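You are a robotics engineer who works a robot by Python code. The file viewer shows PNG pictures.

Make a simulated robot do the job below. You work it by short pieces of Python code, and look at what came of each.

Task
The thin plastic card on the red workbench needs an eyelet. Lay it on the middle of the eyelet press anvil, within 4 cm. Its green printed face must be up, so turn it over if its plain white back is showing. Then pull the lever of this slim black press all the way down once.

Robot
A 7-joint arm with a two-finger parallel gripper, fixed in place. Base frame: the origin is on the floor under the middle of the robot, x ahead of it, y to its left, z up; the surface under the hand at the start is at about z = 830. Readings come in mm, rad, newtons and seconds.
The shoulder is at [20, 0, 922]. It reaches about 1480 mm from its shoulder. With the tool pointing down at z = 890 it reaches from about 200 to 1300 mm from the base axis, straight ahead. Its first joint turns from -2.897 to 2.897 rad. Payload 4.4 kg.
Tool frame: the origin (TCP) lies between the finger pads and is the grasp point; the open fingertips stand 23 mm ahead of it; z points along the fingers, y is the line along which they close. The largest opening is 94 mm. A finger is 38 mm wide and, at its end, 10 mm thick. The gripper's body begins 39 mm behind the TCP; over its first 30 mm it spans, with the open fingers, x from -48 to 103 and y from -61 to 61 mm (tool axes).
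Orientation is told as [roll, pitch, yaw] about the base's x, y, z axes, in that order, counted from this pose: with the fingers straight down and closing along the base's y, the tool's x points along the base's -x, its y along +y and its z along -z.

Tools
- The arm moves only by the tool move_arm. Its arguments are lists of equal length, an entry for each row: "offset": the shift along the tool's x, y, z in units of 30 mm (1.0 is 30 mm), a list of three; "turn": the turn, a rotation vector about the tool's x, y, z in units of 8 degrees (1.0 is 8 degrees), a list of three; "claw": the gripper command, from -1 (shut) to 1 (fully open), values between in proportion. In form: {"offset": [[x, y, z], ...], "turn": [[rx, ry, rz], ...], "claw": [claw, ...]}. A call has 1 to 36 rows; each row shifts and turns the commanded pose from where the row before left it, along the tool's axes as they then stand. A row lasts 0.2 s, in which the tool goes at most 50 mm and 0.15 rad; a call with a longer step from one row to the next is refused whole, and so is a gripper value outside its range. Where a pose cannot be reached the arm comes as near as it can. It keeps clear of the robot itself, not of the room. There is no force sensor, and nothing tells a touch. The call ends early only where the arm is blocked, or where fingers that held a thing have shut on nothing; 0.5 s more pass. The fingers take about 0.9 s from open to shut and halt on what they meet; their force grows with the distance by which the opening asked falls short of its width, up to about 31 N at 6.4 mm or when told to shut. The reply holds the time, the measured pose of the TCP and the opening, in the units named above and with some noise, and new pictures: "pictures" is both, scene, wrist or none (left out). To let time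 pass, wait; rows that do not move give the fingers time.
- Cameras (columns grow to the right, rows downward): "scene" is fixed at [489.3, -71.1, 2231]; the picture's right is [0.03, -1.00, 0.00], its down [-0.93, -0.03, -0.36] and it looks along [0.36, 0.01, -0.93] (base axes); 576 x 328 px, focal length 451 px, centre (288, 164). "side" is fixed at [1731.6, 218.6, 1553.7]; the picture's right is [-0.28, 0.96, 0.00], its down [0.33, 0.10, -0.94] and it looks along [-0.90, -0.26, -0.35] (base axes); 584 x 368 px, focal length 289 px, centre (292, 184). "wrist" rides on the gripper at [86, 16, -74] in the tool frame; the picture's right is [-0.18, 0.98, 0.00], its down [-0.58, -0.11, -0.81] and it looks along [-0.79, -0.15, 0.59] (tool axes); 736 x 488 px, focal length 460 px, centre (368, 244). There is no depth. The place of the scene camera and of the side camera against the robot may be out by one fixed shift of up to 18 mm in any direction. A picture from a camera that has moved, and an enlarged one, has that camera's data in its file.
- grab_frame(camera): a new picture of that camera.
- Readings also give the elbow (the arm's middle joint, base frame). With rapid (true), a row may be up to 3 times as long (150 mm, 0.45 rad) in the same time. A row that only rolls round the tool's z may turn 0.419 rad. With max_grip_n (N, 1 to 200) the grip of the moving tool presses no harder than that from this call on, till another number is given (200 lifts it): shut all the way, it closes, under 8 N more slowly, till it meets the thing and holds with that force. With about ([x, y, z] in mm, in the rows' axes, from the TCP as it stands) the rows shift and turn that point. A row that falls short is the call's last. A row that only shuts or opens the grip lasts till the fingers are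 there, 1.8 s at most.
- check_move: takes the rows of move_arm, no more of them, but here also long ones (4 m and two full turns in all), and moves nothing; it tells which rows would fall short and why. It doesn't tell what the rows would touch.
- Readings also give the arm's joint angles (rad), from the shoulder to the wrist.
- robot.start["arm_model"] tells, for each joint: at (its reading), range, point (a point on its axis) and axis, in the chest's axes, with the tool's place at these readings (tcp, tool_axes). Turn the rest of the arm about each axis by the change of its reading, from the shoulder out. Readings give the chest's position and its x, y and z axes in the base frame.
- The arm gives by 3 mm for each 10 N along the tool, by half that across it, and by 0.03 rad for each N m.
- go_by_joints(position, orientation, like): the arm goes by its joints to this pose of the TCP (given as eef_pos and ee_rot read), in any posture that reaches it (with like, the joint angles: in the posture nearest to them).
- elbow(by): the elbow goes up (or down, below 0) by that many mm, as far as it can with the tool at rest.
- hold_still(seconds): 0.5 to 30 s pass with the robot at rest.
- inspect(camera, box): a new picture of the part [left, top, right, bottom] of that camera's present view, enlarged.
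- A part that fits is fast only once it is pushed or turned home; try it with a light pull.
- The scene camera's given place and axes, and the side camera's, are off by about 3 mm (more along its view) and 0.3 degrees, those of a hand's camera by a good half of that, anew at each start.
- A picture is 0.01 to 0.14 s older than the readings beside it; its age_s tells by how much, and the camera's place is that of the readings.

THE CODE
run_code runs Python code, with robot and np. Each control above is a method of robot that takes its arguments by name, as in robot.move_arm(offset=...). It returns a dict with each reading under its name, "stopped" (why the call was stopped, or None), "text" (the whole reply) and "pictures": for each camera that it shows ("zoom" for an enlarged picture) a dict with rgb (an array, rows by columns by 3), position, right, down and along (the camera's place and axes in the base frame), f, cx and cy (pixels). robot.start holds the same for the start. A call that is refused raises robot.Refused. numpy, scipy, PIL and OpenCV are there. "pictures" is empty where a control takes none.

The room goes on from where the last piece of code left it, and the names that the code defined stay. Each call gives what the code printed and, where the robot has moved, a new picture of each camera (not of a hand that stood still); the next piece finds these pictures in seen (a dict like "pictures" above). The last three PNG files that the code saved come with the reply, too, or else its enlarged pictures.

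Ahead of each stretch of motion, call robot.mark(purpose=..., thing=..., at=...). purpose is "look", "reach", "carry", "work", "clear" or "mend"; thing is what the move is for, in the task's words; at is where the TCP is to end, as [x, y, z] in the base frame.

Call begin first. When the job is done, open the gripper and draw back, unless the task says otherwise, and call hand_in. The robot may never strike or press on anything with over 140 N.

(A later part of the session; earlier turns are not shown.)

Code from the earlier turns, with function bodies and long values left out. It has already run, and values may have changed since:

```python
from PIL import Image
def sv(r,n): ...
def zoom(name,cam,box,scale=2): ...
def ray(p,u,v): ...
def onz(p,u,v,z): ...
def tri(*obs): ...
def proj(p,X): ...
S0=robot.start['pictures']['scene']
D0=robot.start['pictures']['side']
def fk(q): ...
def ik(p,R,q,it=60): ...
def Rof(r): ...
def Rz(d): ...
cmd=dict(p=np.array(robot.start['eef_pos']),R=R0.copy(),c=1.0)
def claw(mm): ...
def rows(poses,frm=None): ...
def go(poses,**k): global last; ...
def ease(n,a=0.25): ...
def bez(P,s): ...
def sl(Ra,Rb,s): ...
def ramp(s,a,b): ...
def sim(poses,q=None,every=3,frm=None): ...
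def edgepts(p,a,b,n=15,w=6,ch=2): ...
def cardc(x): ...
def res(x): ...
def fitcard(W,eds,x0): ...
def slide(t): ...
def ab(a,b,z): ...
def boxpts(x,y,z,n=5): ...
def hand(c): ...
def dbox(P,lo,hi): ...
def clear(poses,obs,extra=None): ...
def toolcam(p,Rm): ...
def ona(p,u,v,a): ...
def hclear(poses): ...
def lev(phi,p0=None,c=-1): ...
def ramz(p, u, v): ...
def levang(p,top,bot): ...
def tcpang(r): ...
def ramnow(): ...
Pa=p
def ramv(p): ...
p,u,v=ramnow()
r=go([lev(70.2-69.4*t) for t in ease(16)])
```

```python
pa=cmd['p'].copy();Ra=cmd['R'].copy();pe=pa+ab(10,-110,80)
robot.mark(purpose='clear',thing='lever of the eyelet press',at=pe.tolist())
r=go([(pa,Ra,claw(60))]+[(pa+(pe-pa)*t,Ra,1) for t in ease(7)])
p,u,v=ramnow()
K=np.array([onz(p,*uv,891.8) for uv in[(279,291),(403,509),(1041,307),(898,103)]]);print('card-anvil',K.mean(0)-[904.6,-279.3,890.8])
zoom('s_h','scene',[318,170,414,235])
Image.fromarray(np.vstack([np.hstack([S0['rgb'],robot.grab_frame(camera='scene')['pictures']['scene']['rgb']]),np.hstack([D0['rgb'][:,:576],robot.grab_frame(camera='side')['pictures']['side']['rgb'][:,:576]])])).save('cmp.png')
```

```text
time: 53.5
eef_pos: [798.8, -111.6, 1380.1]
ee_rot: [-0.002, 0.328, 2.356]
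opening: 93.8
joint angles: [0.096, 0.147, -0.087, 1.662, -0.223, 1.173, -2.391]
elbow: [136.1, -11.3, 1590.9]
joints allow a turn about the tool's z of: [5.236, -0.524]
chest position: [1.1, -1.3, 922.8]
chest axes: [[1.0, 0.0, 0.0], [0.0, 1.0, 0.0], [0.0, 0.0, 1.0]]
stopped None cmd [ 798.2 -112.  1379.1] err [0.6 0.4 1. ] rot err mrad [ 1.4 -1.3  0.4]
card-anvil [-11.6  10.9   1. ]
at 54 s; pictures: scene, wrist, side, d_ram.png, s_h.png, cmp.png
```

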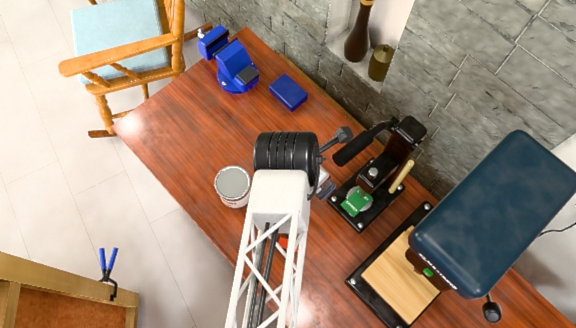

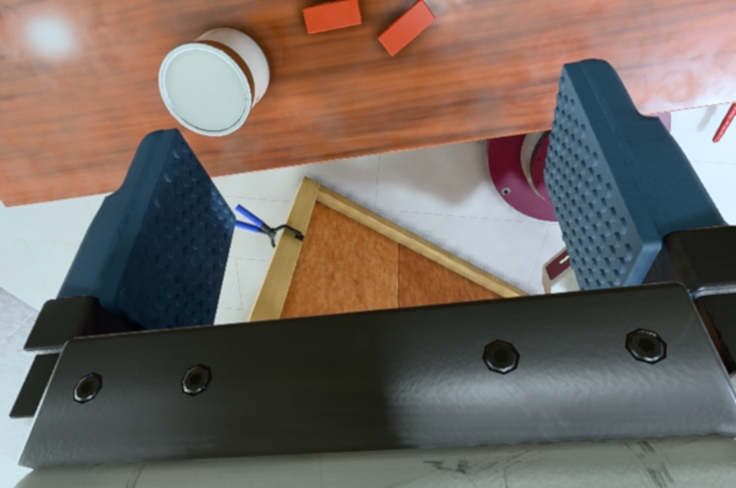

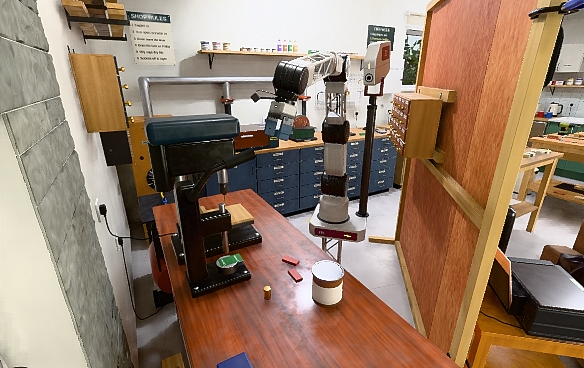

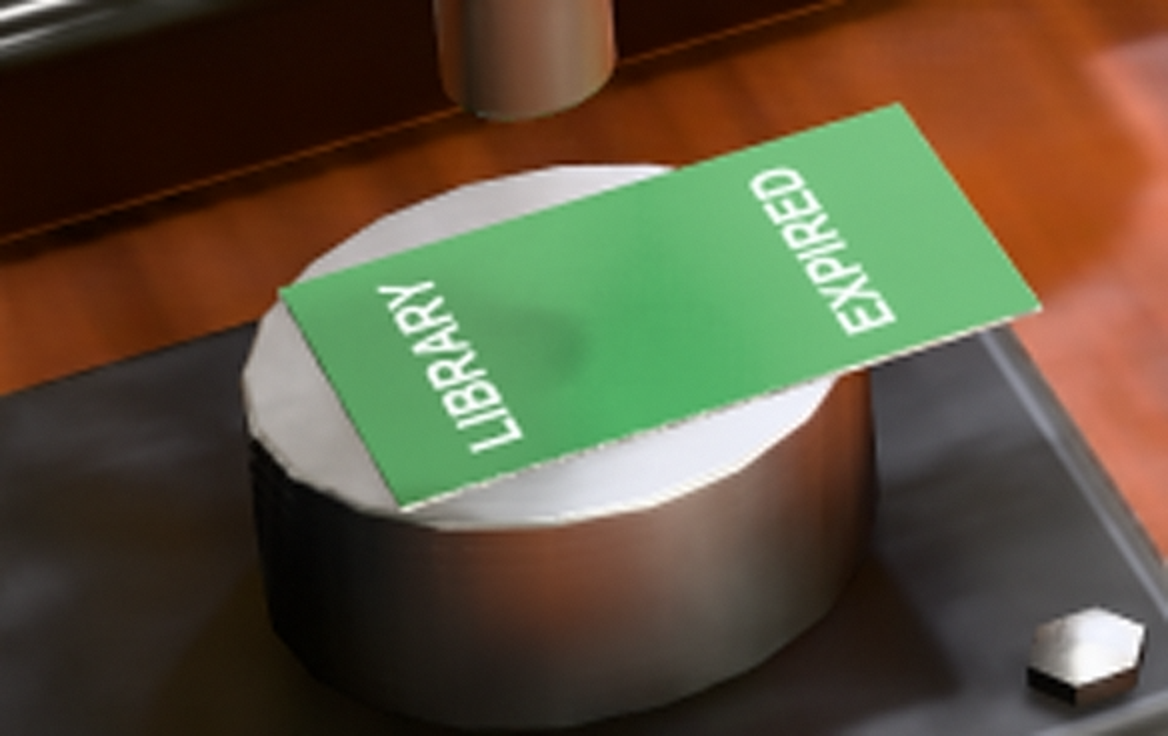

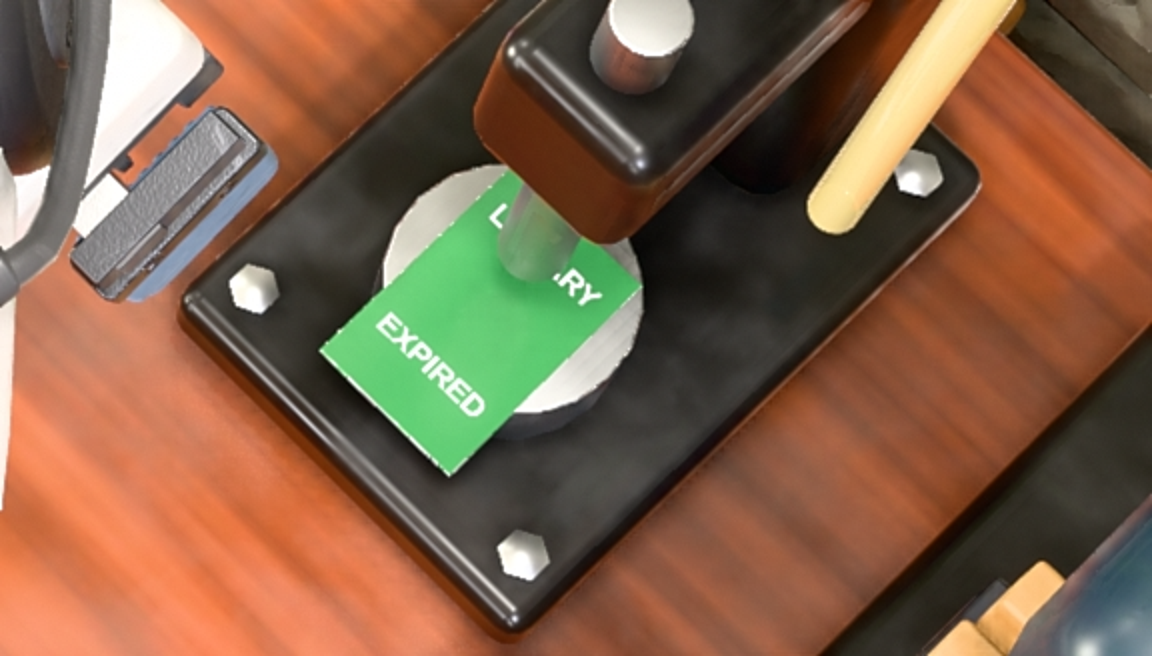

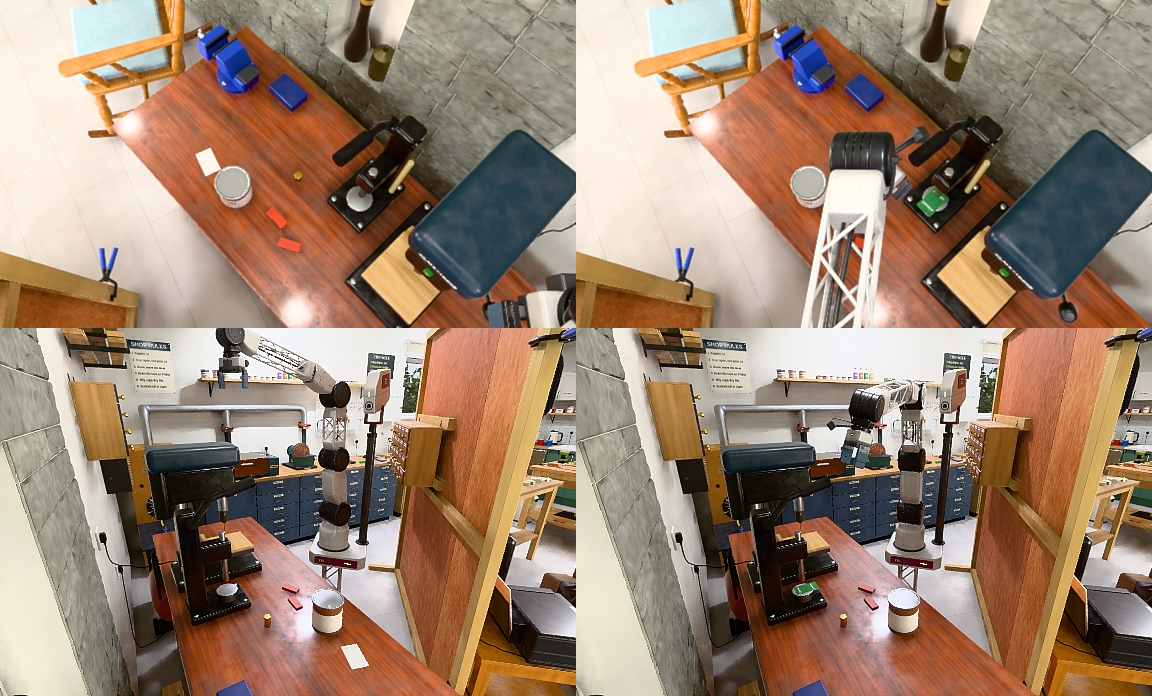

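Request:
hand_in()

```text
Handed in.
```

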